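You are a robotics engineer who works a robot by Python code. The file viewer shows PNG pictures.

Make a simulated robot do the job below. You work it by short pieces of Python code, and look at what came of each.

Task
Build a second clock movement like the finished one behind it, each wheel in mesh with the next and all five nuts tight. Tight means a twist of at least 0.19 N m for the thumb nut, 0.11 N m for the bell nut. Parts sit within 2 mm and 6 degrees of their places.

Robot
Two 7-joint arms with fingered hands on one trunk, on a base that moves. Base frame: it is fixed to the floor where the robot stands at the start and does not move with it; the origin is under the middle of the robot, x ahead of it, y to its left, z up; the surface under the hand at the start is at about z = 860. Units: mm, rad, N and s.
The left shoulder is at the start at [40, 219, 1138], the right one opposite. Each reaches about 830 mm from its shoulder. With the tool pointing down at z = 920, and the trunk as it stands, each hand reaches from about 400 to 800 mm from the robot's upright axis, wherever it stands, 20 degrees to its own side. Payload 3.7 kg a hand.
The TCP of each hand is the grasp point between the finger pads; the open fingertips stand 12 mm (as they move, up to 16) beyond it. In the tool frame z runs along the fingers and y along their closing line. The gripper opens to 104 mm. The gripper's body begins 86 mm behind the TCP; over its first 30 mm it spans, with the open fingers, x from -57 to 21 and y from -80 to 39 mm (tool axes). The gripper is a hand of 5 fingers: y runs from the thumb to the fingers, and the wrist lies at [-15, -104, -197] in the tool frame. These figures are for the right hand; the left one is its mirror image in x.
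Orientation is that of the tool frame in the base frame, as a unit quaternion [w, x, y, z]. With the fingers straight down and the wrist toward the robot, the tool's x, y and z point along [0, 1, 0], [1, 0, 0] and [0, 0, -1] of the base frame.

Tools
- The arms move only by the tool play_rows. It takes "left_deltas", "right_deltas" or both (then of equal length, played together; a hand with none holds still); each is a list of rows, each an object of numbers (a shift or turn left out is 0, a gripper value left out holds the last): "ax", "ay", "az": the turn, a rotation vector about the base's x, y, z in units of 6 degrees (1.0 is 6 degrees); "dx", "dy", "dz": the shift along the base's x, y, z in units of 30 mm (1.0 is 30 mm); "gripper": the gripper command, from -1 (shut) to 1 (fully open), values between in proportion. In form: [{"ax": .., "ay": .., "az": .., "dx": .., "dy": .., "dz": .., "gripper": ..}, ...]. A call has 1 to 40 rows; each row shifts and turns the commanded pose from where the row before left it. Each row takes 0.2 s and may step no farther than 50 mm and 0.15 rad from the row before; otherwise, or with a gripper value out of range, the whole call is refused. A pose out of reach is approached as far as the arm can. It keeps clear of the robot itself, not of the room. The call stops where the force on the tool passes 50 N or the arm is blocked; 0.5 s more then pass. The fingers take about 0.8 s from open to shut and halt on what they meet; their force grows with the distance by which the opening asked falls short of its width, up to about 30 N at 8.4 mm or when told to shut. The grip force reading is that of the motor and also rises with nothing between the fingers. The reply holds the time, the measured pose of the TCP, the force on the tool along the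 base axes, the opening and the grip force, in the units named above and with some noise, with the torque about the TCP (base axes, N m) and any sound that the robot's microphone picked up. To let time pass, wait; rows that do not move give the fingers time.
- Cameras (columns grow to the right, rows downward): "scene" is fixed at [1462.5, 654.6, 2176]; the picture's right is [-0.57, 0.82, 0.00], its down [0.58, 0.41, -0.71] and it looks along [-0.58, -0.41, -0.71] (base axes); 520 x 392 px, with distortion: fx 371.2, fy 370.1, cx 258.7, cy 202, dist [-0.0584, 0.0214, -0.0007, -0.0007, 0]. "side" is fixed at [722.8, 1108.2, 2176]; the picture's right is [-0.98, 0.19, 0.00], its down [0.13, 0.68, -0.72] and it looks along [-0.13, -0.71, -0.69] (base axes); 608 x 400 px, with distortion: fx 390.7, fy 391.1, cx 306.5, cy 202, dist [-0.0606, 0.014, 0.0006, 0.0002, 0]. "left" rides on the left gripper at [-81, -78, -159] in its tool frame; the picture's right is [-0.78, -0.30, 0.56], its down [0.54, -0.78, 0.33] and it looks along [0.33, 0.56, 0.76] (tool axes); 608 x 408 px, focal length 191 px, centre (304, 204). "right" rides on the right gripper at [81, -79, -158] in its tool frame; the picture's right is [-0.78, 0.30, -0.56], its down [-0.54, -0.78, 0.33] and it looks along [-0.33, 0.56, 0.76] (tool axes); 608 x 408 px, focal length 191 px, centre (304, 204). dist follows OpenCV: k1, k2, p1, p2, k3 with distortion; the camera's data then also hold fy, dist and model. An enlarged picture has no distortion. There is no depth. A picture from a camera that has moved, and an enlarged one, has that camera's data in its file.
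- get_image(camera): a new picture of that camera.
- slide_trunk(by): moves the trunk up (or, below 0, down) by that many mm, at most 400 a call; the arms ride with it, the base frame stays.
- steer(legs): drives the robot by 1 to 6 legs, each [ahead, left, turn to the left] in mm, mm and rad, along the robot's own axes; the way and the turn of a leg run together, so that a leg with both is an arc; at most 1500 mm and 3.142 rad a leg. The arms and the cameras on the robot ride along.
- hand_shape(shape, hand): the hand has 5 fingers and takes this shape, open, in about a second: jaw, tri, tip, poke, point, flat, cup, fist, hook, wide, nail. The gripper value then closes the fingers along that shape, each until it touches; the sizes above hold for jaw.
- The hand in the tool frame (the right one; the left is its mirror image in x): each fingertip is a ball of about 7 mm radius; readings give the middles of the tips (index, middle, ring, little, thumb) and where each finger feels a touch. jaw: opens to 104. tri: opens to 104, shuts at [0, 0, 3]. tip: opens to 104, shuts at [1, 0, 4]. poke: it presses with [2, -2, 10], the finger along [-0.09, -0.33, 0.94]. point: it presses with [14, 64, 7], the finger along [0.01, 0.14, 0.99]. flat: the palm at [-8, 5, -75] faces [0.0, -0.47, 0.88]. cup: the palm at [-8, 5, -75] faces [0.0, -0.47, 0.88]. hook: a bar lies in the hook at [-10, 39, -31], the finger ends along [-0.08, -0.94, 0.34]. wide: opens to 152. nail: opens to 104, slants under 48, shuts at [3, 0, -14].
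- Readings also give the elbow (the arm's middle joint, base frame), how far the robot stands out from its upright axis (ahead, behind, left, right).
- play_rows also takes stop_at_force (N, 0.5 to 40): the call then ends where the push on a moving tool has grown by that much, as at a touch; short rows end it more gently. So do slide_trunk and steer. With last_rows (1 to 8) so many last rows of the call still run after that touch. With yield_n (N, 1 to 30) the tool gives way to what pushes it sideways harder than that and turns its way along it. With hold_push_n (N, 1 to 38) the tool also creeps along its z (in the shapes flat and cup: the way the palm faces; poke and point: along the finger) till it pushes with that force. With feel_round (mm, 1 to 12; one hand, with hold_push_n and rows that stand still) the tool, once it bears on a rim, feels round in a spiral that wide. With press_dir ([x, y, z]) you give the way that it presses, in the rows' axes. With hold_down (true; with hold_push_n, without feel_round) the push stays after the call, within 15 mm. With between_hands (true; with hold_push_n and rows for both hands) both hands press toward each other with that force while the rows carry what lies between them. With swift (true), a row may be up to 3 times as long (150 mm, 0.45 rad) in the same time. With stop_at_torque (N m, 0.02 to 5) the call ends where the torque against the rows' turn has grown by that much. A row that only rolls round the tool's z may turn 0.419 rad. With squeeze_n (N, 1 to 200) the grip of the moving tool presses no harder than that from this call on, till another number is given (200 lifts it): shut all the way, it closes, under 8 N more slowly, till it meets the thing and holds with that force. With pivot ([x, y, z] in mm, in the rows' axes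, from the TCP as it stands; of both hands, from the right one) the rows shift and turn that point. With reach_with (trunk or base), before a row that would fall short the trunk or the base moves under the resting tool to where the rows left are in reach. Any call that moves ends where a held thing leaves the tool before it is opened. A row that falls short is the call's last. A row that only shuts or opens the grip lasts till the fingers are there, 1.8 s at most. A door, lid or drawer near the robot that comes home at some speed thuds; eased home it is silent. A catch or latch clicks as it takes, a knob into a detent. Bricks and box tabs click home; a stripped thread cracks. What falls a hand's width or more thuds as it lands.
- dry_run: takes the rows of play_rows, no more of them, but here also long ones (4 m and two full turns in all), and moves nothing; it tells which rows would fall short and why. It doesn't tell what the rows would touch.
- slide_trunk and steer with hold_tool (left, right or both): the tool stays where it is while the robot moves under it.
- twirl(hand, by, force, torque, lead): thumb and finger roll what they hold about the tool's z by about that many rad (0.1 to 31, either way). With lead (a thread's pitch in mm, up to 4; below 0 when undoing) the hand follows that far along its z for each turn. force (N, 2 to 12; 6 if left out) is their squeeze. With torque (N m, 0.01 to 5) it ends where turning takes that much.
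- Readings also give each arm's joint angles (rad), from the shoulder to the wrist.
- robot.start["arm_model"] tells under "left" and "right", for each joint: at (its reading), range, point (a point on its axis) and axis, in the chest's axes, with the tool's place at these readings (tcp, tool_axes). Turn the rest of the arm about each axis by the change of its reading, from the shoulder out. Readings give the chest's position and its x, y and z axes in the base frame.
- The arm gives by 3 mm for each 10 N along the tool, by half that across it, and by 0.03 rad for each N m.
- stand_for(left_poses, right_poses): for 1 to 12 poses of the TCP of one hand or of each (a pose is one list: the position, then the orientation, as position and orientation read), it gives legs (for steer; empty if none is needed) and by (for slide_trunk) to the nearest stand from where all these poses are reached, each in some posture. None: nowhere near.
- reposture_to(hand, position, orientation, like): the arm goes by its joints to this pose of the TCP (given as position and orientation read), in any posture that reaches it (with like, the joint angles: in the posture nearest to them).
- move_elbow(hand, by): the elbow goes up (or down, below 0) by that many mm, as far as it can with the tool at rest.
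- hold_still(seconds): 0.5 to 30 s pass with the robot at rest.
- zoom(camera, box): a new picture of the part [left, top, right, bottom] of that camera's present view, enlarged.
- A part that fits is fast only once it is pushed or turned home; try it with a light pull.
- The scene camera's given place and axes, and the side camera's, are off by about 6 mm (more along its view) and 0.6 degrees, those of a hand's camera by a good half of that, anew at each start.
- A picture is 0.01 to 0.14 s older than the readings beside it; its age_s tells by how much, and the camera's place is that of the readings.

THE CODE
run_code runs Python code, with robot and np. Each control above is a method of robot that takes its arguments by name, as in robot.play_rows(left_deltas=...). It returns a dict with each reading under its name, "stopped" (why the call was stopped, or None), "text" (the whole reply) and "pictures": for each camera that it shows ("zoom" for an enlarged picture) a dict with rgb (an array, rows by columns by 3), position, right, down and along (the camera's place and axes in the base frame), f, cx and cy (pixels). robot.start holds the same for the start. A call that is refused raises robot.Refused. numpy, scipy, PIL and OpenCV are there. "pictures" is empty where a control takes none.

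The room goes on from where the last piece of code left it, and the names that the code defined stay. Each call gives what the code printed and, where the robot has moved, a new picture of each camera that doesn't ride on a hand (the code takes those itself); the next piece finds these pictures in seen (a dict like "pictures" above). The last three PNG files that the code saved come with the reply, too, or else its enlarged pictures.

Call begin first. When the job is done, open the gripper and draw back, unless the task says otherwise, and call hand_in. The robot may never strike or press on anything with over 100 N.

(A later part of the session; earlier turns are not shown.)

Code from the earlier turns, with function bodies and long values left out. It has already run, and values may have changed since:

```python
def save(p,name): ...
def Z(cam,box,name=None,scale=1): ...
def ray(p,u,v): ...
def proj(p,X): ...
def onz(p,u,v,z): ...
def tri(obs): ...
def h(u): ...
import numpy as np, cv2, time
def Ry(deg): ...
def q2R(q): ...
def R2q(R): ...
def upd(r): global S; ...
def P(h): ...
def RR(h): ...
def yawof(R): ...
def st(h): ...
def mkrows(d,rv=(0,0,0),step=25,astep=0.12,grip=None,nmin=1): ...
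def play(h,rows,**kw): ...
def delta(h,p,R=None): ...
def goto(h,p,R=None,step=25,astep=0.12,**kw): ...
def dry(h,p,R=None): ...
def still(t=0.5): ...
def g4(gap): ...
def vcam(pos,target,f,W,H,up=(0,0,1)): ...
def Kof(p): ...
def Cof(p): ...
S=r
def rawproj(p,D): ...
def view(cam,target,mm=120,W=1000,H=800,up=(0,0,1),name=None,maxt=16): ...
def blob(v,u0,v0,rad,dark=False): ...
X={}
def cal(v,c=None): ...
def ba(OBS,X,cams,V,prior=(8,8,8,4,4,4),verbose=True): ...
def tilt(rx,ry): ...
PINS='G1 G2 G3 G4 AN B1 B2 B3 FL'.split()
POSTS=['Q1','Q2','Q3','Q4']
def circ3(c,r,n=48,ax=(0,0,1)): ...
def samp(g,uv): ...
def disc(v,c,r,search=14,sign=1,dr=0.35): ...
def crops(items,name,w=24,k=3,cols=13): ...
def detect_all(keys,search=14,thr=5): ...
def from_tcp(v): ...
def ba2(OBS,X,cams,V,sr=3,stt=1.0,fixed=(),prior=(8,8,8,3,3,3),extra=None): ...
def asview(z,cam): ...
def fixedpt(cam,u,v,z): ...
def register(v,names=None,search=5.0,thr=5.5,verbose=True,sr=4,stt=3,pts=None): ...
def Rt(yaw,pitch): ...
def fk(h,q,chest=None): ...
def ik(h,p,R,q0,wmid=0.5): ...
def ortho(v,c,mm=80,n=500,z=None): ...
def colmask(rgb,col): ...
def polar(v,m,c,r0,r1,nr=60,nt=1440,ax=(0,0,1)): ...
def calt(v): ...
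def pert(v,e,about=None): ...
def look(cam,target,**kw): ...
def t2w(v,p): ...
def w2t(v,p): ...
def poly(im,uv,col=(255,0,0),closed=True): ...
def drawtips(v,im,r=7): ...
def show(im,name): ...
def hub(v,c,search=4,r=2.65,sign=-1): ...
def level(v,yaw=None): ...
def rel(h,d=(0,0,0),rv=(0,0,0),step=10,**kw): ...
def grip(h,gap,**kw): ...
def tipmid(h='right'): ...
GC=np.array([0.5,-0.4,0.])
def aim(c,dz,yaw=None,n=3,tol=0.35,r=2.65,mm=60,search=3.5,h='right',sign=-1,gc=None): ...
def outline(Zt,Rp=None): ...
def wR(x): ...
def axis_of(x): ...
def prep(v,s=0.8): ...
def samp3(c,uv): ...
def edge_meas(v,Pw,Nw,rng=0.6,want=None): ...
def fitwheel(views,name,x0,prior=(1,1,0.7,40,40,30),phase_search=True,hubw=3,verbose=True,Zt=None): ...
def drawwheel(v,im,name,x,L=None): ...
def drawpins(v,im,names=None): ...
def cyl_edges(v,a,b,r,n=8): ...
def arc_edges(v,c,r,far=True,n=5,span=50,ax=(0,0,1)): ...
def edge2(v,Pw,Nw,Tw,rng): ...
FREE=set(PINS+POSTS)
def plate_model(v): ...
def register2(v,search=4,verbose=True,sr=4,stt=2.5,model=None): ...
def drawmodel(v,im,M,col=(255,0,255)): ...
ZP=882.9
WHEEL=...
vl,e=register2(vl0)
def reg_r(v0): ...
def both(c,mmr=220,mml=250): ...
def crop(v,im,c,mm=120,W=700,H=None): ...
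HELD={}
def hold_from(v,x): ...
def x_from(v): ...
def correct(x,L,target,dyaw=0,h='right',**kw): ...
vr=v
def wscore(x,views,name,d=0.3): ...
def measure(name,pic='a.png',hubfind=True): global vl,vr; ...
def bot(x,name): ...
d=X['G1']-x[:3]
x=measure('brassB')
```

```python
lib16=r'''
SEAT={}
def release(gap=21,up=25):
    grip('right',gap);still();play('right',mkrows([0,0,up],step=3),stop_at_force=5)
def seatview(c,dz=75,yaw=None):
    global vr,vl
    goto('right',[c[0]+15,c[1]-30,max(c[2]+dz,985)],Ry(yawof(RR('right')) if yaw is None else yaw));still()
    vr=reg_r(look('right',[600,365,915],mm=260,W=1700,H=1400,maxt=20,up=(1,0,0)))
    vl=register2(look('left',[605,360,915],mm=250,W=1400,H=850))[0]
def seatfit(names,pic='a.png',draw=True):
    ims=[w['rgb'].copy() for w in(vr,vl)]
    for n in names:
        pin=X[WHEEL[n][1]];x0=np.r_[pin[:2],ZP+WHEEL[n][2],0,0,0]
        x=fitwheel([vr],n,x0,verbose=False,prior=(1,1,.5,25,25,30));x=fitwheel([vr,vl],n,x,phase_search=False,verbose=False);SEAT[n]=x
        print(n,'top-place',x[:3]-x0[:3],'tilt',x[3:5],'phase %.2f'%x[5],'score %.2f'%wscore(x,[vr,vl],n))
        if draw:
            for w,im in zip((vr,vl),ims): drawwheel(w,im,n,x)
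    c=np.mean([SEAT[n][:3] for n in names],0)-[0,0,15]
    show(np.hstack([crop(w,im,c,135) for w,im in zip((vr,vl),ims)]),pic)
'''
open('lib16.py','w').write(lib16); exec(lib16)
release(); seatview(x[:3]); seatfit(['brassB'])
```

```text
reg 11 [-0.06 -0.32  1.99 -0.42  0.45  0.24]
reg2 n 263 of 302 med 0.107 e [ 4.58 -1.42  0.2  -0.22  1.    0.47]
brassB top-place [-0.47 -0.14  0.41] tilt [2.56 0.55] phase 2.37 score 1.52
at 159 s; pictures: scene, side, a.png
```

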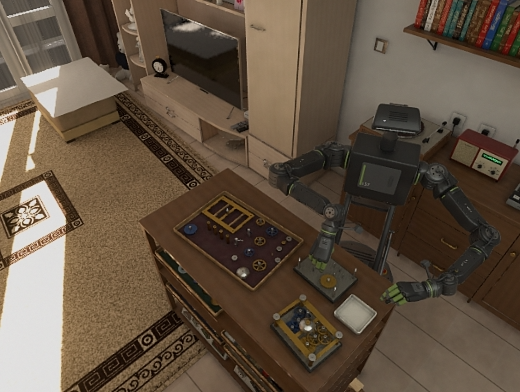

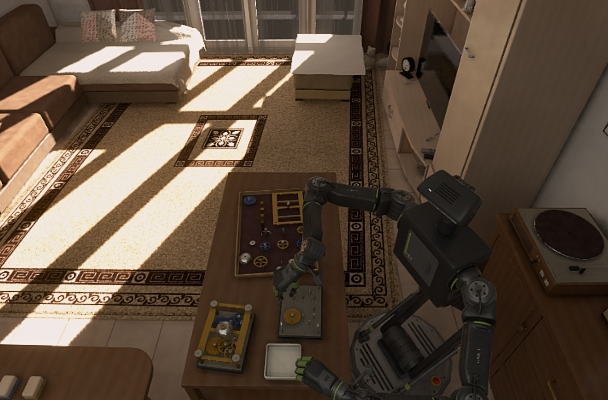

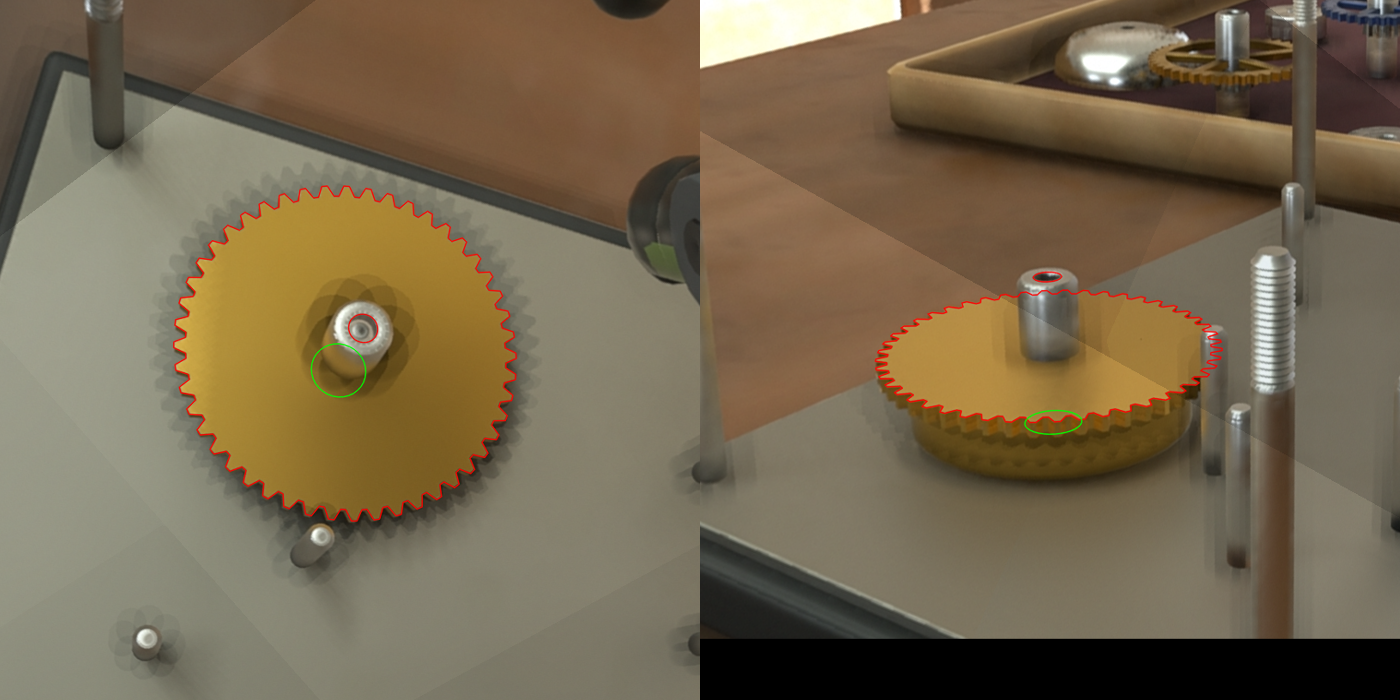

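```python
c=SEAT['brassB'][:3]
goto('right',[c[0],c[1],960],Ry(-5)); goto('right',[c[0],c[1],935],Ry(-5),step=8); still()
cc,v=aim(c,12,yaw=-5,tol=0.6,n=2)
play('right',mkrows([0,0,-11.5],step=1.5),stop_at_force=2); still(); st('right')
play('right',mkrows([8,-1.2,0],step=0.5),stop_at_force=1.8); st('right'); print(S.get('right_touch'))
rel('right',[-4,0.6,0],step=1); play('right',mkrows([0,0,30],step=3),stop_at_force=5)
seatview(c,yaw=10); seatfit(['brassB'])
```

```text
aim [638.39 386.   913.31] sc 7.3 d [ 1.25  0.29 -7.05] rv [ 5.34  4.18 -5.6 ]
  aim [639.81 385.4  913.31] sc 7.0 d [ 0.57  0.06 -1.31] rv [-4.93  4.94  2.67]
  aim [638.88 387.51 913.31] sc 6.8 d [0.35 0.31 0.97] rv [-0.81 -4.02  2.51]
right p [639.2 385.8 913.1] yaw -5.1 zaxis [-0.004, 0.002, -1.0] F [-0.36, -0.14, -0.03] T [-0.03, -0.01, 0.05] gap 22.2 gf 0.0 t 165.6
right p [648.3 384.4 914.9] yaw -5.1 zaxis [-0.004, 0.002, -1.0] F [-0.4, -0.4, -0.1] T [0.03, 0.0, 0.01] gap 22.1 gf 0.0 t 169.5
[None, None, None, None, [0.6, -13.0, 3.3]]
  reg 10 [ 0.99 -1.76  0.53  0.78 -0.32  0.58]
reg2 n 267 of 302 med 0.113 e [ 4.58 -1.2   0.14 -0.21  1.01  0.49]
brassB top-place [-0.41 -0.09  0.41] tilt [2.34 0.92] phase 2.32 score 1.52
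at 175 s; pictures: scene, side, a.png
```

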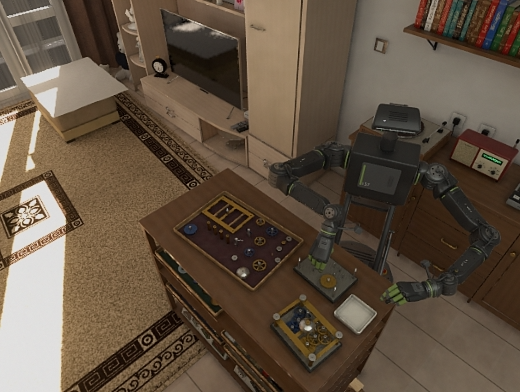

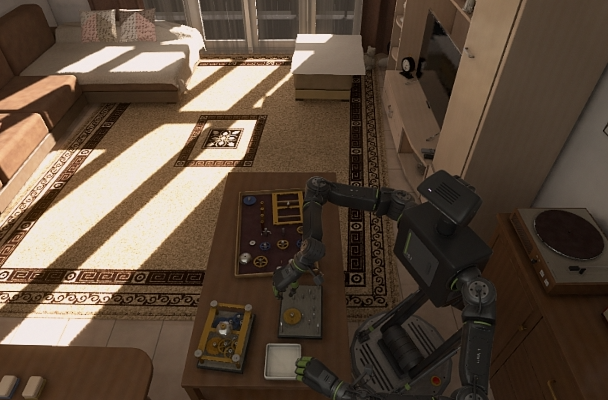

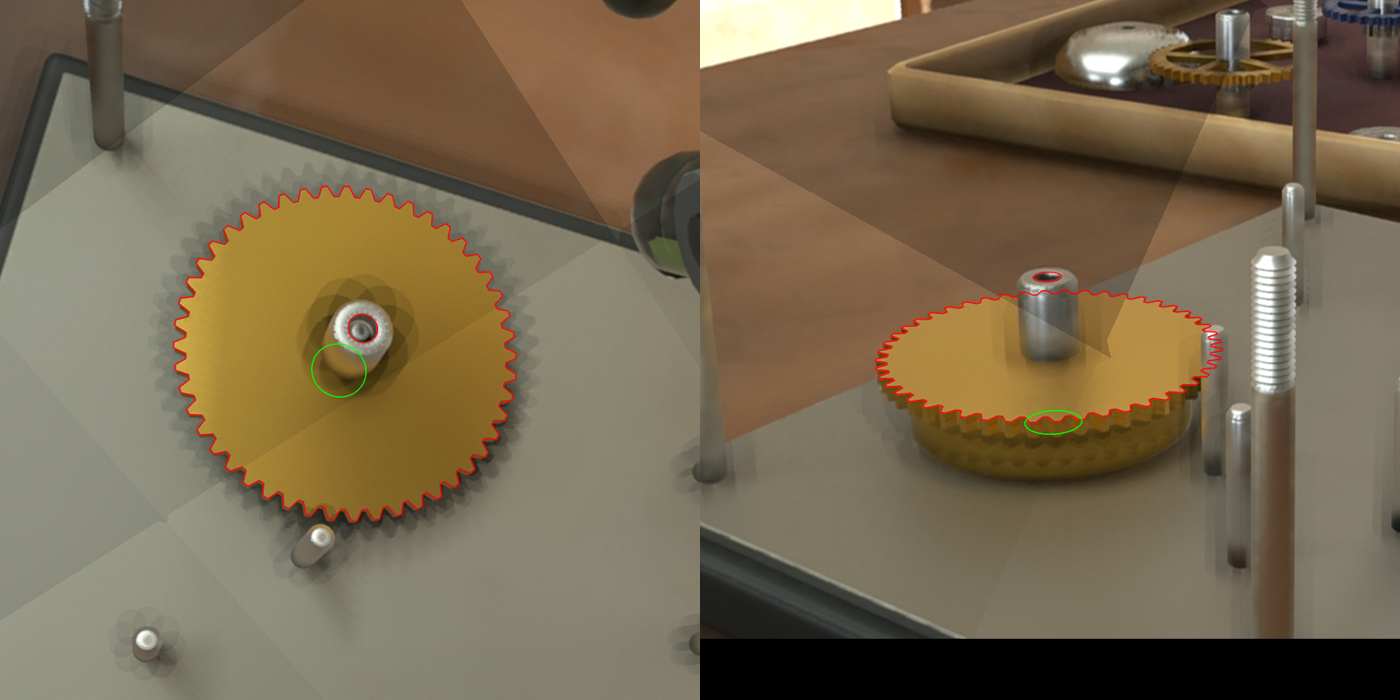

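```python
goto('right',[c[0],c[1],960],Ry(-5)); goto('right',[c[0],c[1],927],Ry(-5),step=8); still()
cc,v=aim(c,12,yaw=-5,tol=0.8,n=1)
play('right',mkrows([0,0,-12],step=1.5),stop_at_force=2); still(); st('right'); p0=P('right')
play('right',mkrows([13,-2,0],step=0.5),stop_at_force=2.0); st('right'); print(S.get('right_touch'),S['right_fingertips'][4])
goto('right',p0,step=2); play('right',mkrows([0,0,30],step=3),stop_at_force=5)
seatview(c,yaw=10); seatfit(['brassB'])
```

```text
aim [639.47 385.99 913.31] sc 6.6 d [ 3.42 -1.47 -2.22] rv [-5.77 -2.27 -2.6 ]
  aim [639.34 385.73 913.31] sc 6.4 d [-0.42  1.2   1.53] rv [ 1.74  0.53 -2.16]
right p [640.3 384.4 911.1] yaw -4.9 zaxis [0.0, 0.0, -1.0] F [-0.36, 0.14, 0.14] T [-0.01, 0.02, -0.01] gap 22.3 gf 0.1 t 181.5
STOPPED: stopped in row 22 (right hand): the force on the tool changed by as much as was asked; the commanded pose now lies on the row's line, as far along as the tool got
  >> stopped in row 22 (right hand): the force on the tool changed by as much as was asked; the commanded pose now lies on the row's line, as far along as the tool got
right p [647.8 383.  911.5] yaw -4.9 zaxis [0.0, 0.0, -1.0] F [-2.2, 0.7, -0.3] T [0.01, 0.02, 0.03] gap 22.3 gf 0.1 t 186.3
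[None, None, None, None, [0.7, -13.6, 2.3]] [1.0, -18.8, 3.4]
  reg 10 [-0.63 -1.04  1.18  1.1   0.42  1.09]
reg2 n 271 of 302 med 0.121 e [ 2.74 -1.54  0.25 -0.33  1.4  -0.05]
brassB top-place [-0.16 -0.12  0.15] tilt [ 0.83 -0.28] phase 2.69 score 1.52
at 191 s; pictures: scene, side, a.png
```

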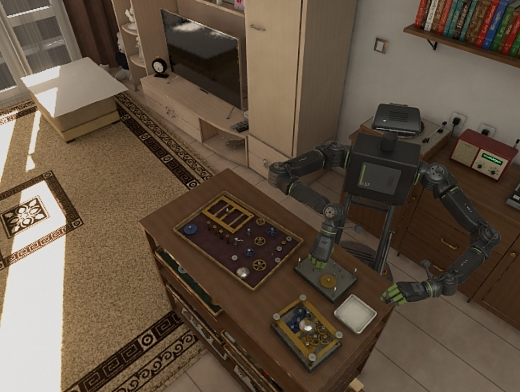

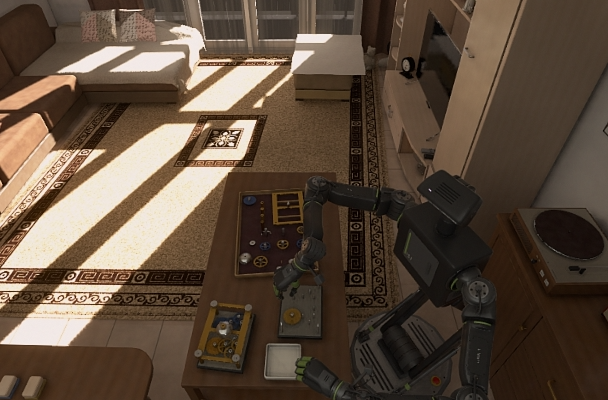

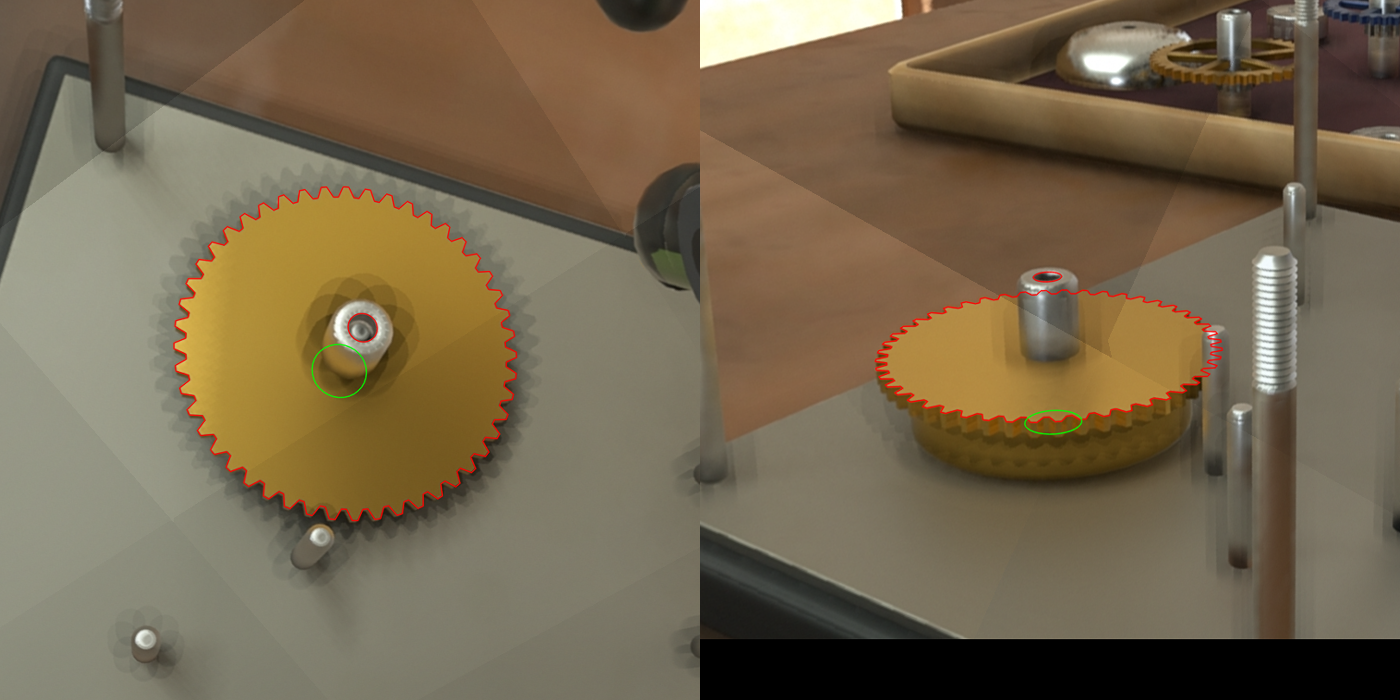

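```python
goto('right',[700,150,1010],Ry(0))
T=[];PV={}
for n in ('brass5','blue4','brass4','fly','esc','blue6'):
    off=Ry(-10)@np.array([80.2,-75,0]); p=X[n]-off; p[2]=965
    d=dry('right',p,Ry(-10))
    if not d.startswith('every'): print(n,d.split('\n')[0]); continue
    goto('right',p,Ry(-10)); still()
    v=look('right',X[n]-[0,0,15],mm=75,W=700,H=700,up=(1,0,0)); cc,sc,uv=hub(v,X[n]); PV[n]=(v,cc)
    if n in WHEEL: xx=fitwheel([v],n,np.r_[cc,0,0,0],prior=(1,1,.3,10,10,30)); PV[n]=(v,xx)
    T.append(ortho(v,cc-[0,0,20],mm=26,n=450))
while len(T)<6: T.append(T[0]*0)
show(np.vstack([np.hstack(T[:3]),np.hstack(T[3:])]),'a.png')
```

```text
fit brass5 [727.03 110.94 901.7   -9.93 -10.22   1.98] n [252, 24] med 0.02 score 1.00
fit blue4 [700.7   37.47 907.58  -4.34  -5.42   1.3 ] n [198, 21] med 0.02 score 1.00
fit brass4 [624.46  40.43 908.4    0.2   -2.4    8.27] n [216, 15] med 0.02 score 1.00
fit esc [534.6  -22.08 913.78   0.32  -2.83   4.99] n [180, 17] med 0.02 score 1.00
fit blue6 [539.75  47.62 901.28  -0.57  -0.88   4.98] n [234, 23] med 0.02 score 1.00
at 205 s; pictures: scene, side, a.png
```

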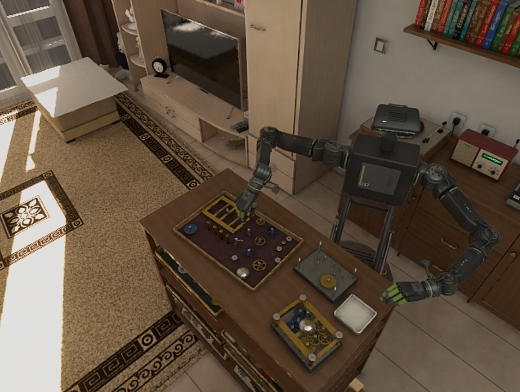

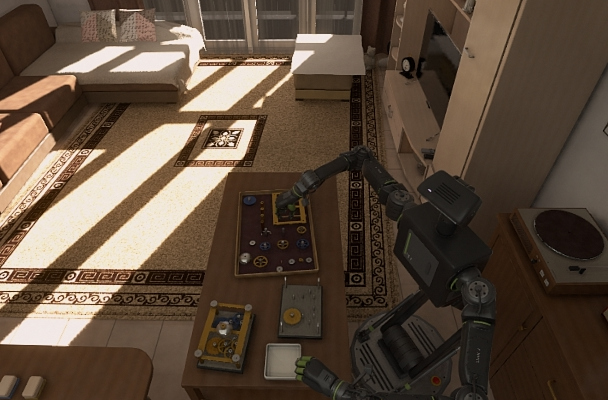

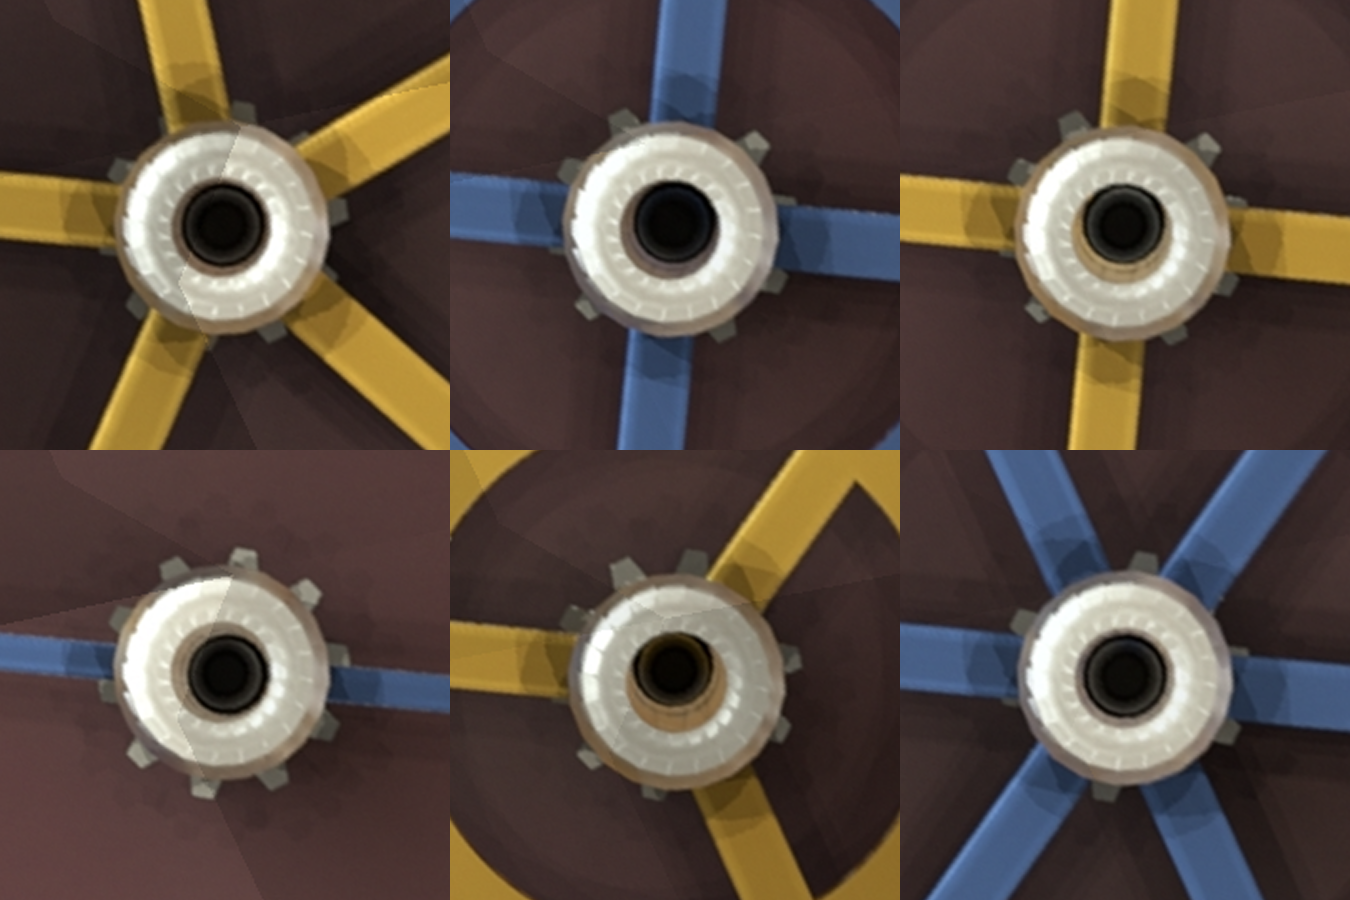

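```python
lib17=r'''
TH0=84.9
def unwrap(ph,ref,p): return ph+np.round((ref-ph)/p)*p
def locate(n,v,c,ph=None):
    cc,sc,uv=hub(v,c,3.0)
    if n not in WHEEL: return np.r_[cc,0,0,0 if ph is None else ph],sc
    Zt=WHEEL[n][0];x=fitwheel([v],n,np.r_[cc if sc>4 else c,0,0,0],prior=(1,1,.7,12,12,30),verbose=False)
    x[5]=unwrap(x[5],TH0+0.34*360/Zt if ph is None else ph,360/Zt);return x,wscore(x,[v],n)*10
def over(n,yaw,gap=21,z=990,dz=13):
    c=X[n];p=P('right')
    if p[2]<z-5: goto('right',[p[0],p[1],z],step=12)
    for q in ([c[0],c[1],z],):
        d=dry('right',q,Ry(yaw))
        if not d.startswith('every'): print(d.split('\n')[0]);return False
    dd,rv=delta('right',[c[0],c[1],z],Ry(yaw));play('right',mkrows(dd,rv,25,0.1,grip=g4(gap)))
    d=dry('right',c,Ry(yaw))
    if not d.startswith('every'): print(d.split('\n')[0]);return False
    goto('right',c+[0,0,dz+8],Ry(yaw),step=12);still();return True
def center(n,dz,yaw,it=3,tol=0.5,g=0.8):
    global vp
    for i in range(it+1):
        vp=look('right',X[n]-[0,0,8],mm=90,W=800,H=800);x,sc=locate(n,vp,X[n])
        d=x[:3]+[0,0,dz]-t2w(vp,GC);rv=level(vp,yaw);print('  center',x,'sc %.1f'%sc,'d',d,'rv',rv*1000)
        if sc<3.5: print('POOR');return None
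        if (np.linalg.norm(d[:2])<tol and abs(d[2])<0.8) or i==it: return x
        if np.linalg.norm(d)<2: d=d*g
        rel('right',d,rv if np.linalg.norm(rv)>0.008 else (0,0,0),step=3,**({'stop_at_force':3} if d[2]<-3 else {}));still()
def pick(n,yaw,sq=7,dz=0.6,lift=32,gap=21):
    global vp
    if not over(n,yaw,gap): return None
    if center(n,12,yaw,1,0.8) is None: return None
    x=center(n,dz,yaw,3,0.6)
    if x is None: return None
    im=vp['rgb'].copy();drawtips(vp,im);hold_from(vp,x)
    grip('right',0,squeeze_n=sq);still(1.0);print('  touch',S.get('right_touch'))
    play('right',mkrows([0,0,6],step=1.2)+mkrows([0,0,lift-6],step=2.5),stop_at_force=6);still();st('right')
    vp=look('right',P('right')-[0,0,10],mm=90,W=800,H=800);x0=x_from(vp)
    cc,sc,uv=hub(vp,x0[:3],2.5);x=x0.copy();x[:3]=cc;im2=vp['rgb'].copy()
    if n in WHEEL:
        x=fitwheel([vp],n,x);x[5]=unwrap(x[5],x0[5],360/WHEEL[n][0]);drawwheel(vp,im2,n,x)
    print('  moved in hand',x-x0);hold_from(vp,x);show(np.hstack([im,im2]),'a.png');return x
def mesh_turn(prev,n,x):
    """smallest turn (deg) of held part n that sets its pinion into the teeth of prev"""
    A=SEAT[prev];pA=360/WHEEL[prev][0];cA=A[:3]-15*axis_of(A);B=X[PIN_OF[n]];be=np.degrees(np.arctan2(B[1]-cA[1],B[0]-cA[0]))
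    leaf=x[5]-(0.34*360/WHEEL[n][0] if n in WHEEL else 0)+12.3
    a=(A[5]-be)/pA;b=(leaf-be-180)/36
    return (((0.5-a-b)+0.5)%1-0.5)*36
PIN_OF={n:w[1] for n,w in WHEEL.items()};PIN_OF.update(fly='FL',anchor='AN')
def measure(name,pic='a.png',hubfind=True):
    global vr,vl
    pin=X[WHEEL[name][1]];vr,vl=both(pin);x0=x_from(vr);ph=x0[5]
    c2,sc,uv=hub(vr,x0[:3],2.5)
    if sc>4.5 and hubfind: x0[:3]=c2
    x=fitwheel([vr],name,x0,verbose=False)
    u=x[:3]-vr['position'];u/=np.linalg.norm(u);ts=np.arange(-2.5,2.51,0.2)
    sc=[wscore(x+np.r_[t*u,0,0,0],[vl],name,0.35) for t in ts];x=x+np.r_[ts[np.argmax(sc)]*u,0,0,0]
    x=fitwheel([vr,vl],name,x,phase_search=False,verbose=False);x[5]=unwrap(x[5],ph,360/WHEEL[name][0]);hold_from(vr,x)
    b=x[:3]-axis_of(x)*WHEEL[name][2];print('  bottom-pin',b-pin,'top-pin',x[:2]-pin[:2],'tilt',x[3:5],'ph %.1f (slip %.1f)'%(x[5],x[5]-ph),'above seat %.1f'%(b[2]-ZP),'sc %.2f'%wscore(x,[vr,vl],name),'in tool',HELD['c'],'F',S.get('right_mean force'))
    ims=[]
    for w in(vr,vl):
        im=w['rgb'].copy();drawwheel(w,im,name,x);drawpins(w,im,[n for n in FREE]);ims.append(crop(w,im,x[:3]-[0,0,22],125))
    show(np.hstack(ims),pic)
    return x
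def reg_r(v0):
    v,e,obs=register(v0,names=[n for n in PINS+POSTS if n in FREE],verbose=False) if len(FREE)>=6 else (v0,None,{})
    if len(obs)>=5: return v
    return register2(v0)[0]
def both(c,mmr=220,mml=250):
    vr=reg_r(look('right',[c[0]-20,c[1],915],mm=mmr,W=1500,H=1300,maxt=20))
    vl,e=register2(look('left',[605,360,920],mm=mml,W=1400,H=900),verbose=False)
    if np.abs(e).max()>7: print('left reg',e)
    return vr,vl
'''
open('lib17.py','w').write(lib17); exec(lib17)
x=pick('brass5',-5)
print(mesh_turn('brassB','brass5',x))
```

```text
center [727.27 108.93 901.88  -1.3    1.43  87.77] sc 8.3 d [-1.4   0.09 -8.45] rv [-2.17  3.2  -1.98]
  center [727.53 110.16 901.09   0.62   1.08  87.82] sc 7.5 d [ 0.2  -0.3   0.86] rv [-3.01  4.21 -3.12]
  center [727.54 110.15 901.05   0.37   0.81  87.82] sc 7.5 d [  0.21  -0.31 -10.58] rv [-3.01  4.21 -3.12]
  center [727.95 109.19 901.93  -0.6    0.27  87.71] sc 7.2 d [ 0.12  0.61 -0.26] rv [-2.33  4.24 -0.77]
  center [726.97 109.59 902.67   0.15  -0.68  87.7 ] sc 6.8 d [-0.37 -0.17  0.09] rv [-3.32  5.38 -1.05]
  touch [[1.0, 7.0, 4.3], None, None, None, [-0.8, -5.9, 3.0]]
right p [727.  109.  935.1] yaw -4.9 zaxis [-0.001, -0.001, -1.0] F [0.18, -0.23, -0.37] T [0.0, -0.01, 0.03] gap 7.2 gf 6.9 t 221.4
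fit brass5 [725.78 108.6  934.2    7.12  36.59  88.77] n [153, 17] med 0.03 score 0.66
  moved in hand [-0.07 -0.82 -0.56 12.92 28.48  1.08]
-4.6711200669845
at 221 s; pictures: scene, side, a.png
```

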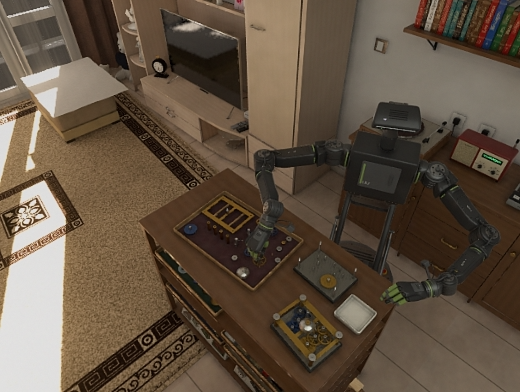

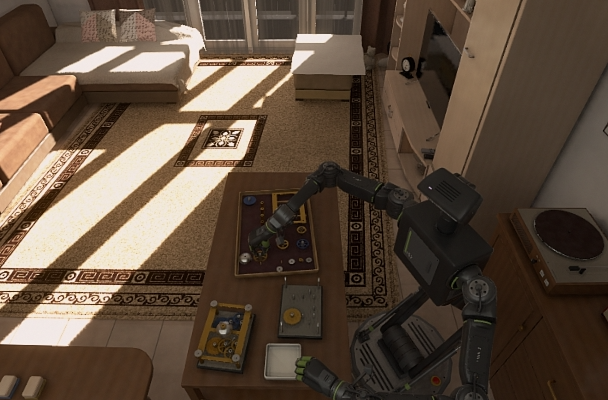

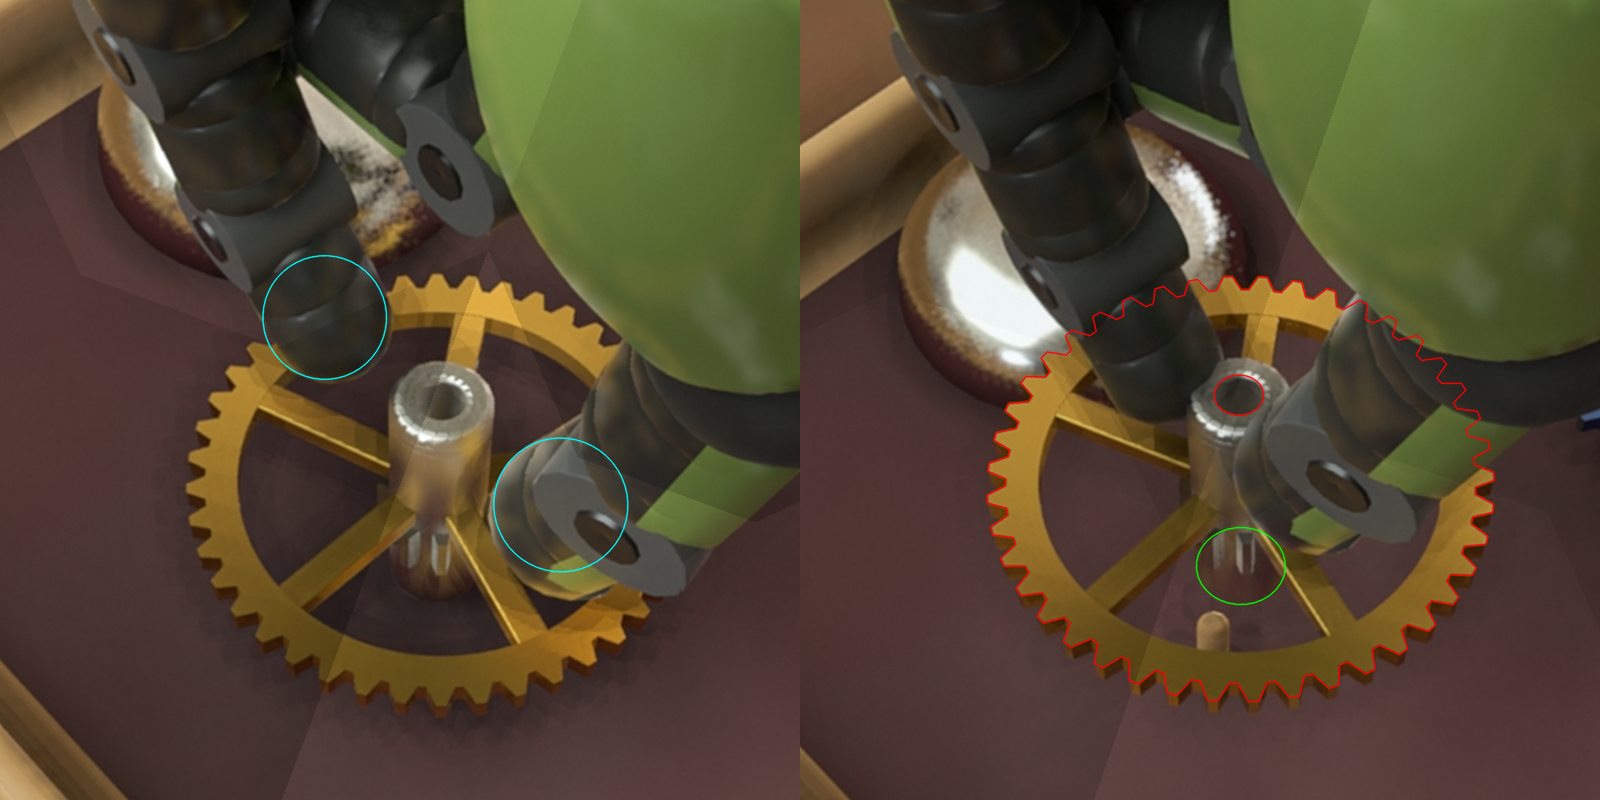

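```python
lib18=r'''
LEN={n:w[2] for n,w in WHEEL.items()};LEN.update(fly=48,anchor=46.5)
def bot(x,n): return x[:3]-axis_of(x)*LEN[n]-X[PIN_OF[n]]
def bring(n,yaw,above=12):
    pin=X[PIN_OF[n]];p=P('right');z=953+LEN[n]+22
    rel('right',[0,0,z-p[2]],step=15)
    q=[pin[0],pin[1],z];d=dry('right',q,Ry(yaw))
    if not d.startswith('every'): print(d.split('\n')[0]);return False
    goto('right',q,Ry(yaw),step=18,astep=0.05)
    goto('right',[pin[0],pin[1],pin[2]+LEN[n]+above],Ry(yaw),step=8,stop_at_force=3);still();return True
def coarse(n,x,prev=None,above=4.5,it=3,yawf=None):
    for i in range(it):
        dy=yawf(x) if yawf else (mesh_turn(prev,n,x) if prev else 0);b=bot(x,n)
        if np.linalg.norm(x[3:5])<12 and abs(dy)<1 and np.linalg.norm(b[:2])<1.0 and abs(b[2]-above)<1.5: break
        correct(x,LEN[n],X[PIN_OF[n]]+[0,0,above],dy);x=measure(n)
    return x
def fine(n,x,it=10,tol=0.22,ztop=1.75,bias=(0,0)):
    """creep to just above the pin top, centred"""
    for i in range(it):
        b=bot(x,n);e=b[:2]-bias
        if np.linalg.norm(e)<tol and b[2]<ztop+0.7: return x,True
        dz=-min(max(b[2]-ztop,-0.6),1.5 if np.linalg.norm(e)<0.6 else 0.7)
        rel('right',np.r_[-e*(0.5 if np.linalg.norm(e)<0.6 else 0.7),dz]);still();x=measure(n)
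    return x,False
'''
open('lib18.py','w').write(lib18); exec(lib18)
bring('brass5',-9.7); x=measure('brass5'); x=coarse('brass5',x,'brassB'); print(mesh_turn('brassB','brass5',x))
x,ok=fine('brass5',x); print(ok)
```

```text
bottom-pin [-2.86  1.33  7.2 ] top-pin [-1.78  0.43] tilt [25.02 29.9 ] ph 86.8 (slip 2.7) above seat 34.2 sc 0.54 in tool [-1.01 -0.16  2.9 ] F [-0.2, 0.09, -0.47]
  move [ 1.74 -0.37 -2.69] [-25.02 -29.9  -46.72]
  bottom-pin [-1.15  1.83  8.  ] top-pin [-0.22  1.17] tilt [18.4  25.86] ph 81.8 (slip -2.3) above seat 35.0 sc 0.72 in tool [ 0.3  -0.97  0.46] F [-0.19, -0.06, -0.11]
  move [ 0.23 -1.12 -3.45] [-18.4  -25.86  40.42]
  bottom-pin [-0.35  0.65  4.4 ] top-pin [-0.16  0.5 ] tilt [4.1 5.2] ph 84.1 (slip -0.1) above seat 31.4 sc 0.72 in tool [ 0.79 -1.31 -0.59] F [-0.2, -0.36, -0.9]
0.018726034414754622
  bottom-pin [0.22 0.4  3.2 ] top-pin [0.36 0.26] tilt [3.88 3.91] ph 84.1 (slip 0.0) above seat 30.2 sc 0.73 in tool [ 0.64 -1.23 -0.28] F [0.28, -0.23, -0.1]
  bottom-pin [ 0.03 -0.54  1.78] top-pin [ 0.22 -0.66] tilt [3.11 5.32] ph 84.0 (slip -0.1) above seat 28.8 sc 0.74 in tool [ 0.63 -1.14 -0.18] F [-0.04, 0.16, -0.65]
  bottom-pin [-0.07  0.36  2.86] top-pin [0.12 0.19] tilt [4.7  5.31] ph 84.0 (slip 0.0) above seat 29.9 sc 0.70 in tool [ 0.98 -1.42 -1.01] F [0.01, 0.37, -0.61]
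  bottom-pin [0.03 0.62 1.09] top-pin [0.21 0.56] tilt [1.68 4.77] ph 84.0 (slip -0.0) above seat 28.1 sc 0.74 in tool [ 0.7  -1.19 -0.32] F [-0.23, -0.16, -0.34]
  bottom-pin [ 0.28 -0.29  1.78] top-pin [ 0.44 -0.4 ] tilt [3.07 4.71] ph 84.0 (slip 0.0) above seat 28.8 sc 0.74 in tool [ 0.62 -1.15 -0.26] F [0.35, 0.32, -0.4]
  bottom-pin [ 0.73 -0.32  1.99] top-pin [-0.51 -0.27] tilt [ -1.4  -34.42] ph 83.5 (slip -0.4) above seat 29.0 sc 0.76 in tool [ 0.59 -2.12 -0.69] F [0.17, 0.14, -0.05]
  bottom-pin [ 0.85 -0.3   2.49] top-pin [-0.5  -0.24] tilt [ -1.84 -37.45] ph 82.1 (slip -1.5) above seat 29.5 sc 0.72 in tool [ 0.56 -2.07 -1.13] F [-0.09, 0.26, -0.35]
  bottom-pin [0.01 0.29 2.09] top-pin [-1.39  0.32] tilt [ -0.88 -38.81] ph 82.1 (slip -0.0) above seat 29.1 sc 0.73 in tool [ 0.48 -2.1  -1.04] F [-0.03, 0.42, -0.76]
  bottom-pin [-0.72 -1.17  1.44] top-pin [-1.63 -0.95] tilt [ -6.25 -25.16] ph 84.0 (slip 1.9) above seat 28.5 sc 0.75 in tool [ 0.03 -2.03 -0.82] F [-0.24, -0.35, -0.65]
  bottom-pin [-0.68 -0.62  1.19] top-pin [-1.59 -0.43] tilt [ -5.14 -25.19] ph 84.0 (slip -0.0) above seat 28.2 sc 0.76 in tool [-0.25 -1.82 -0.28] F [0.23, 0.42, -0.33]
False
at 243 s; pictures: scene, side, a.png
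```

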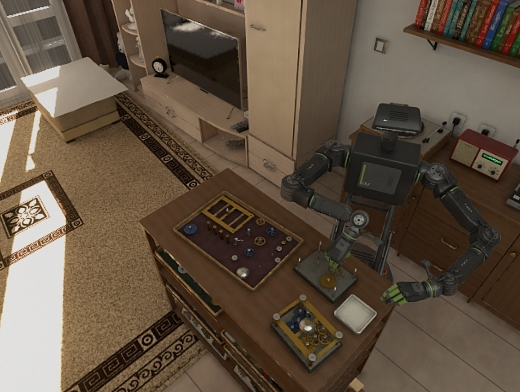

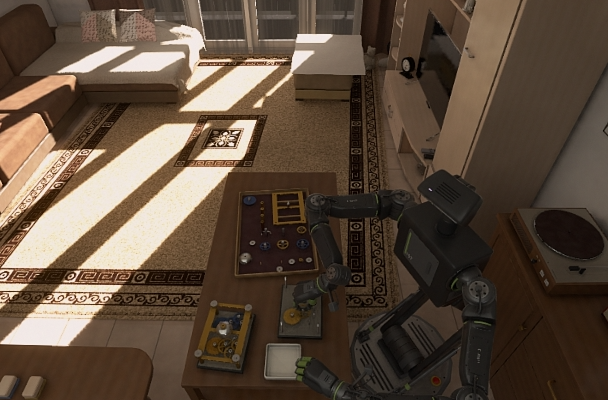

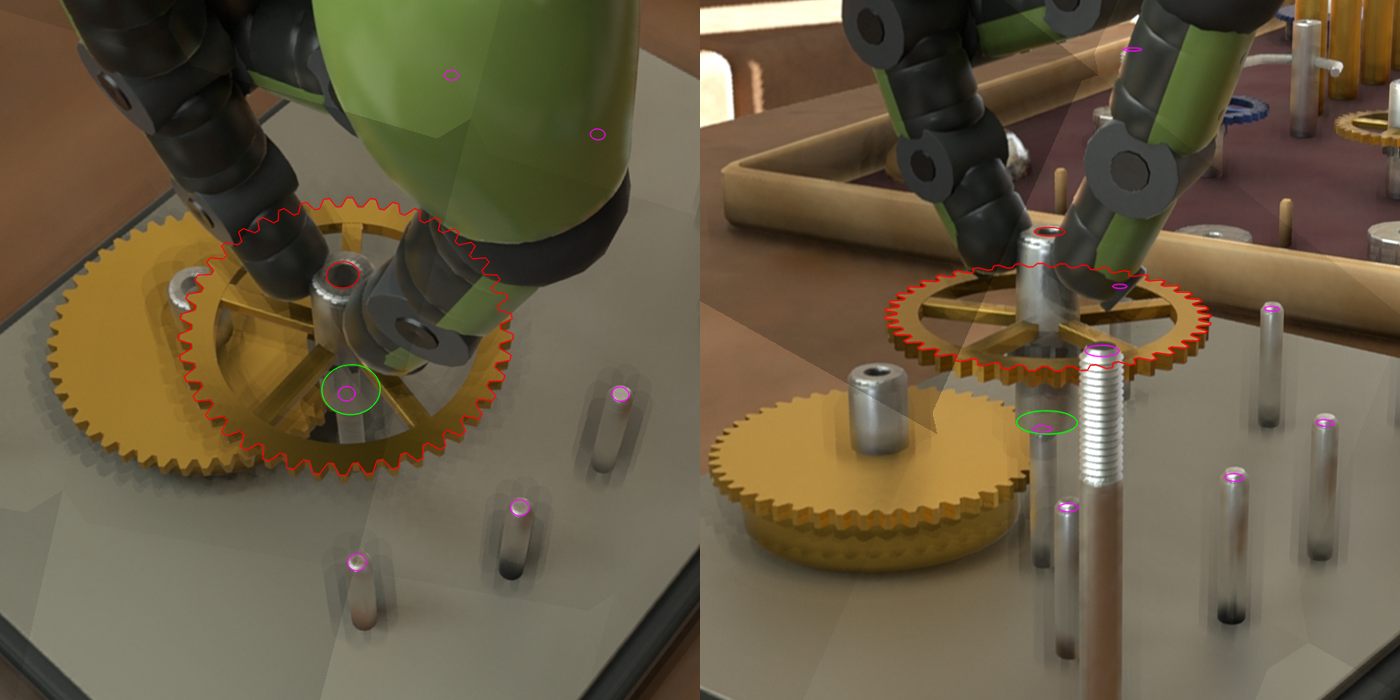

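```python
lib19=r'''
def fit2(name,x0,vr,vl):
    c2,sc,uv=hub(vr,x0[:3],2.5);best=None
    starts=[(x0,False),(x0,True)]+([(np.r_[c2,x0[3:]],True)] if sc>4 else [])
    for s,ps in starts:
        x=fitwheel([vr],name,s,verbose=False,phase_search=ps,prior=(1,1,.5,40,40,30))
        if vl is not None:
            u=x[:3]-vr['position'];u/=np.linalg.norm(u);ts=np.arange(-3,3.01,0.2)
            sc=[wscore(x+np.r_[t*u,0,0,0],[vl],name,0.35) for t in ts];x=x+np.r_[ts[np.argmax(sc)]*u,0,0,0]
            x=fitwheel([vr,vl],name,x,phase_search=False,verbose=False)
        q=wscore(x,[vr]+([vl] if vl is not None else []),name,0.2)
        if best is None or q>best[0]: best=(q,x)
    x=best[1];x[5]=unwrap(x[5],x0[5],360/WHEEL[name][0]);return x,best[0]
def measure(name,pic='a.png'):
    global vr,vl
    pin=X[PIN_OF[name]];vr,vl=both(pin);x0=x_from(vr)
    x,q=fit2(name,x0,vr,vl) if name in WHEEL else fitother(name,x0,vr,vl);hold_from(vr,x)
    b=bot(x,name);print('  bottom-pin',b[:2],'top-pin',x[:2]-pin[:2],'tilt',x[3:5],'ph %.1f (slip %.1f)'%(x[5],x[5]-x0[5]),'above seat %.1f'%(b[2]+pin[2]-ZP),'sc %.2f'%q,'in tool',HELD['c'],'F',S.get('right_mean force'))
    ims=[]
    for w in(vr,vl):
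        im=w['rgb'].copy();(drawwheel if name in WHEEL else drawother)(w,im,name,x);ims.append(crop(w,im,x[:3]-[0,0,22],125))
    show(np.hstack(ims),pic)
    return x
def height(x,n): return bot(x,n)[2]+X[PIN_OF[n]][2]-ZP
def enter(n,x,top=28.0,tries=6,prev=None,yawf=None,depth=3.5):
    """gentle touch-downs on the averaged centre until the pin is in the bore"""
    hist=[];cum=np.zeros(2);L=LEN[n];pin=X[PIN_OF[n]]
    def note(): hist.append((vr['pt'].copy(),vr['Rt'].copy(),cum.copy()))
    def est():
        b=HELD['c']-HELD['R'][:,2]*L
        return np.mean([(p+R@b)[:2]-c for p,R,c in hist[-5:]],0)+cum-pin[:2]
    note()
    for t in range(tries):
        dy=yawf(x) if yawf else (mesh_turn(prev,n,x) if prev else 0)
        if np.linalg.norm(x[3:5])>25 or abs(dy)>4:
            correct(x,L,[pin[0],pin[1],ZP+top+3.5],dy);x=measure(n);hist=[];note()
        while len(hist)<2 or np.linalg.norm(est())>1.0:
            e=est();cum=cum-e;rel('right',np.r_[-e,top+2.5-height(x,n)]);still();x=measure(n);note()
            if len(hist)>6: break
        e=est();cum=cum-e;hh=height(x,n)-top
        r=robot.play_rows(right_deltas=mkrows(np.r_[-e,-max(0,hh-1.8)],step=1,nmin=2)+mkrows([0,0,-min(hh,1.8)-depth],step=0.45),stop_at_force=1.2);S_=r
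        globals()['S']=r;print(' try',t,'e',e,'stopped' if r['stopped'] else 'free');still();x=measure(n)
        if height(x,n)<top-1.2: return x,True
        rel('right',[0,0,3.0],step=1);still();x=measure(n);note()
    return x,False
'''
open('lib19.py','w').write(lib19); exec(lib19)
rel('right',[0,0,3],step=1); still(); x=measure('brass5')
x=coarse('brass5',x,'brassB',above=4)
x,ok=enter('brass5',x,prev='brassB'); print(ok, mesh_turn('brassB','brass5',x))
```

```text
bottom-pin [-0.04 -0.27] top-pin [-0.94 -0.08] tilt [ -5.04 -25.07] ph 84.0 (slip 0.0) above seat 30.8 sc 0.62 in tool [-0.25 -1.78 -0.25] F [0.24, -0.1, -0.66]
  move [0.94 0.09 0.18] [ 5.04 25.07  1.36]
  bottom-pin [-0.13  0.46] top-pin [-0.18  0.55] tilt [-2.58 -1.17] ph 84.2 (slip 0.1) above seat 31.6 sc 0.63 in tool [-0.13 -1.93 -0.52] F [-0.1, 0.03, -0.45]
  bottom-pin [0.23 0.59] top-pin [0.22 0.6 ] tilt [-0.23 -0.2 ] ph 84.1 (slip -0.0) above seat 30.8 sc 0.63 in tool [ 0.11 -2.13 -1.13] F [-0.22, -0.05, -0.34]
 try 0 e [-0.01  0.5 ] stopped
  bottom-pin [ 0.13 -1.19] top-pin [-0.04 -1.22] tilt [ 0.7  -4.58] ph 84.2 (slip 0.1) above seat 28.8 sc 0.60 in tool [-0.03 -2.11 -1.4 ] F [0.03, -0.09, 0.55]
  bottom-pin [-1.03 -0.39] top-pin [-0.96 -0.35] tilt [-1.28  1.79] ph 84.3 (slip 0.1) above seat 31.0 sc 0.61 in tool [-0.14 -1.98 -0.75] F [-0.36, -0.04, -0.64]
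 try 1 e [-0.35 -0.36] free
  bottom-pin [-0.53  0.74] top-pin [ 0.03 -0.74] tilt [41.08 15.65] ph 84.3 (slip 0.0) above seat 26.7 sc 0.63 in tool [-0.02 -2.15 -1.21] F [-0.38, 0.25, -0.73]
True -0.21316491417553607
at 254 s; pictures: scene, side, a.png
```

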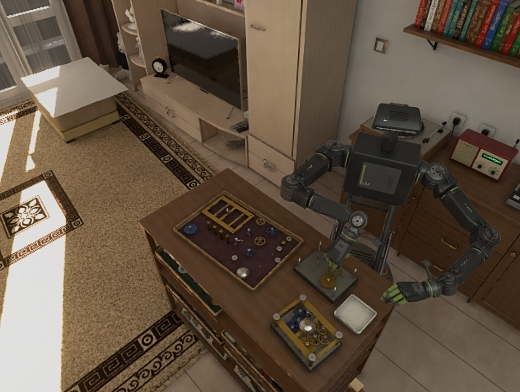

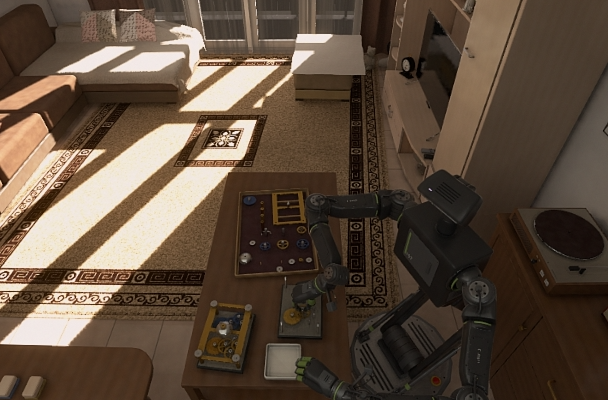

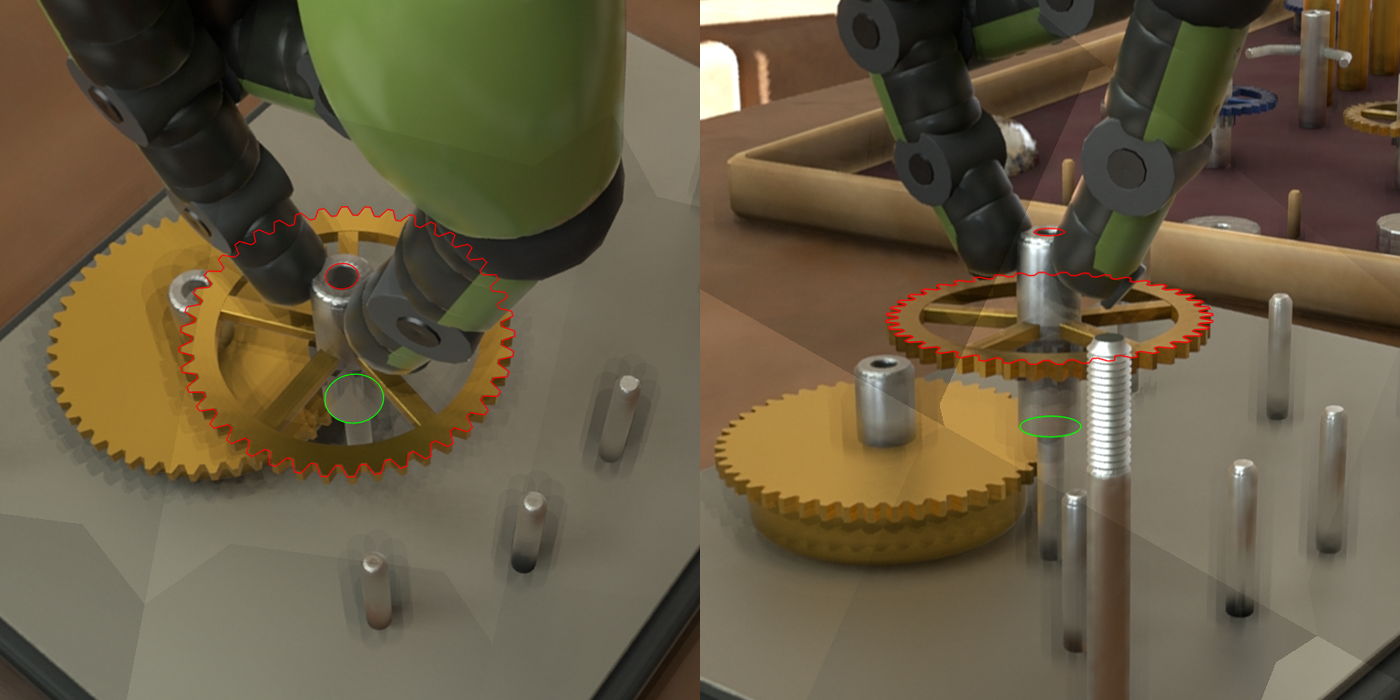

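```python
def slide(n,x,bias=(0,0),F=2.5,extra=2.5):
    d=X[PIN_OF[n]][:2]+bias-x[:2];hh=height(x,n)
    r=robot.play_rows(right_deltas=mkrows(np.r_[d*0.8,-min(2,hh)],step=0.7,nmin=2)+mkrows([0,0,-max(hh-2,0)-extra],step=1.0),stop_at_force=F);globals()['S']=r
    print(' slide','stopped' if r['stopped'] else 'free',r['right_ft_force']);still();return measure(n)
x=slide('brass5',x,bias=(-0.3,0)); print(mesh_turn('brassB','brass5',x))
```

```text
slide stopped [-2.4, 1.8, 1.5]
  bottom-pin [-0.84  1.41] top-pin [-0.39  0.74] tilt [18.72 12.46] ph 85.3 (slip 0.8) above seat 1.1 sc 0.63 in tool [-0.53 -2.27 -0.4 ] F [-2.54, 1.31, 1.71]
-1.1616722027665816
at 261 s; pictures: scene, side, a.png
```

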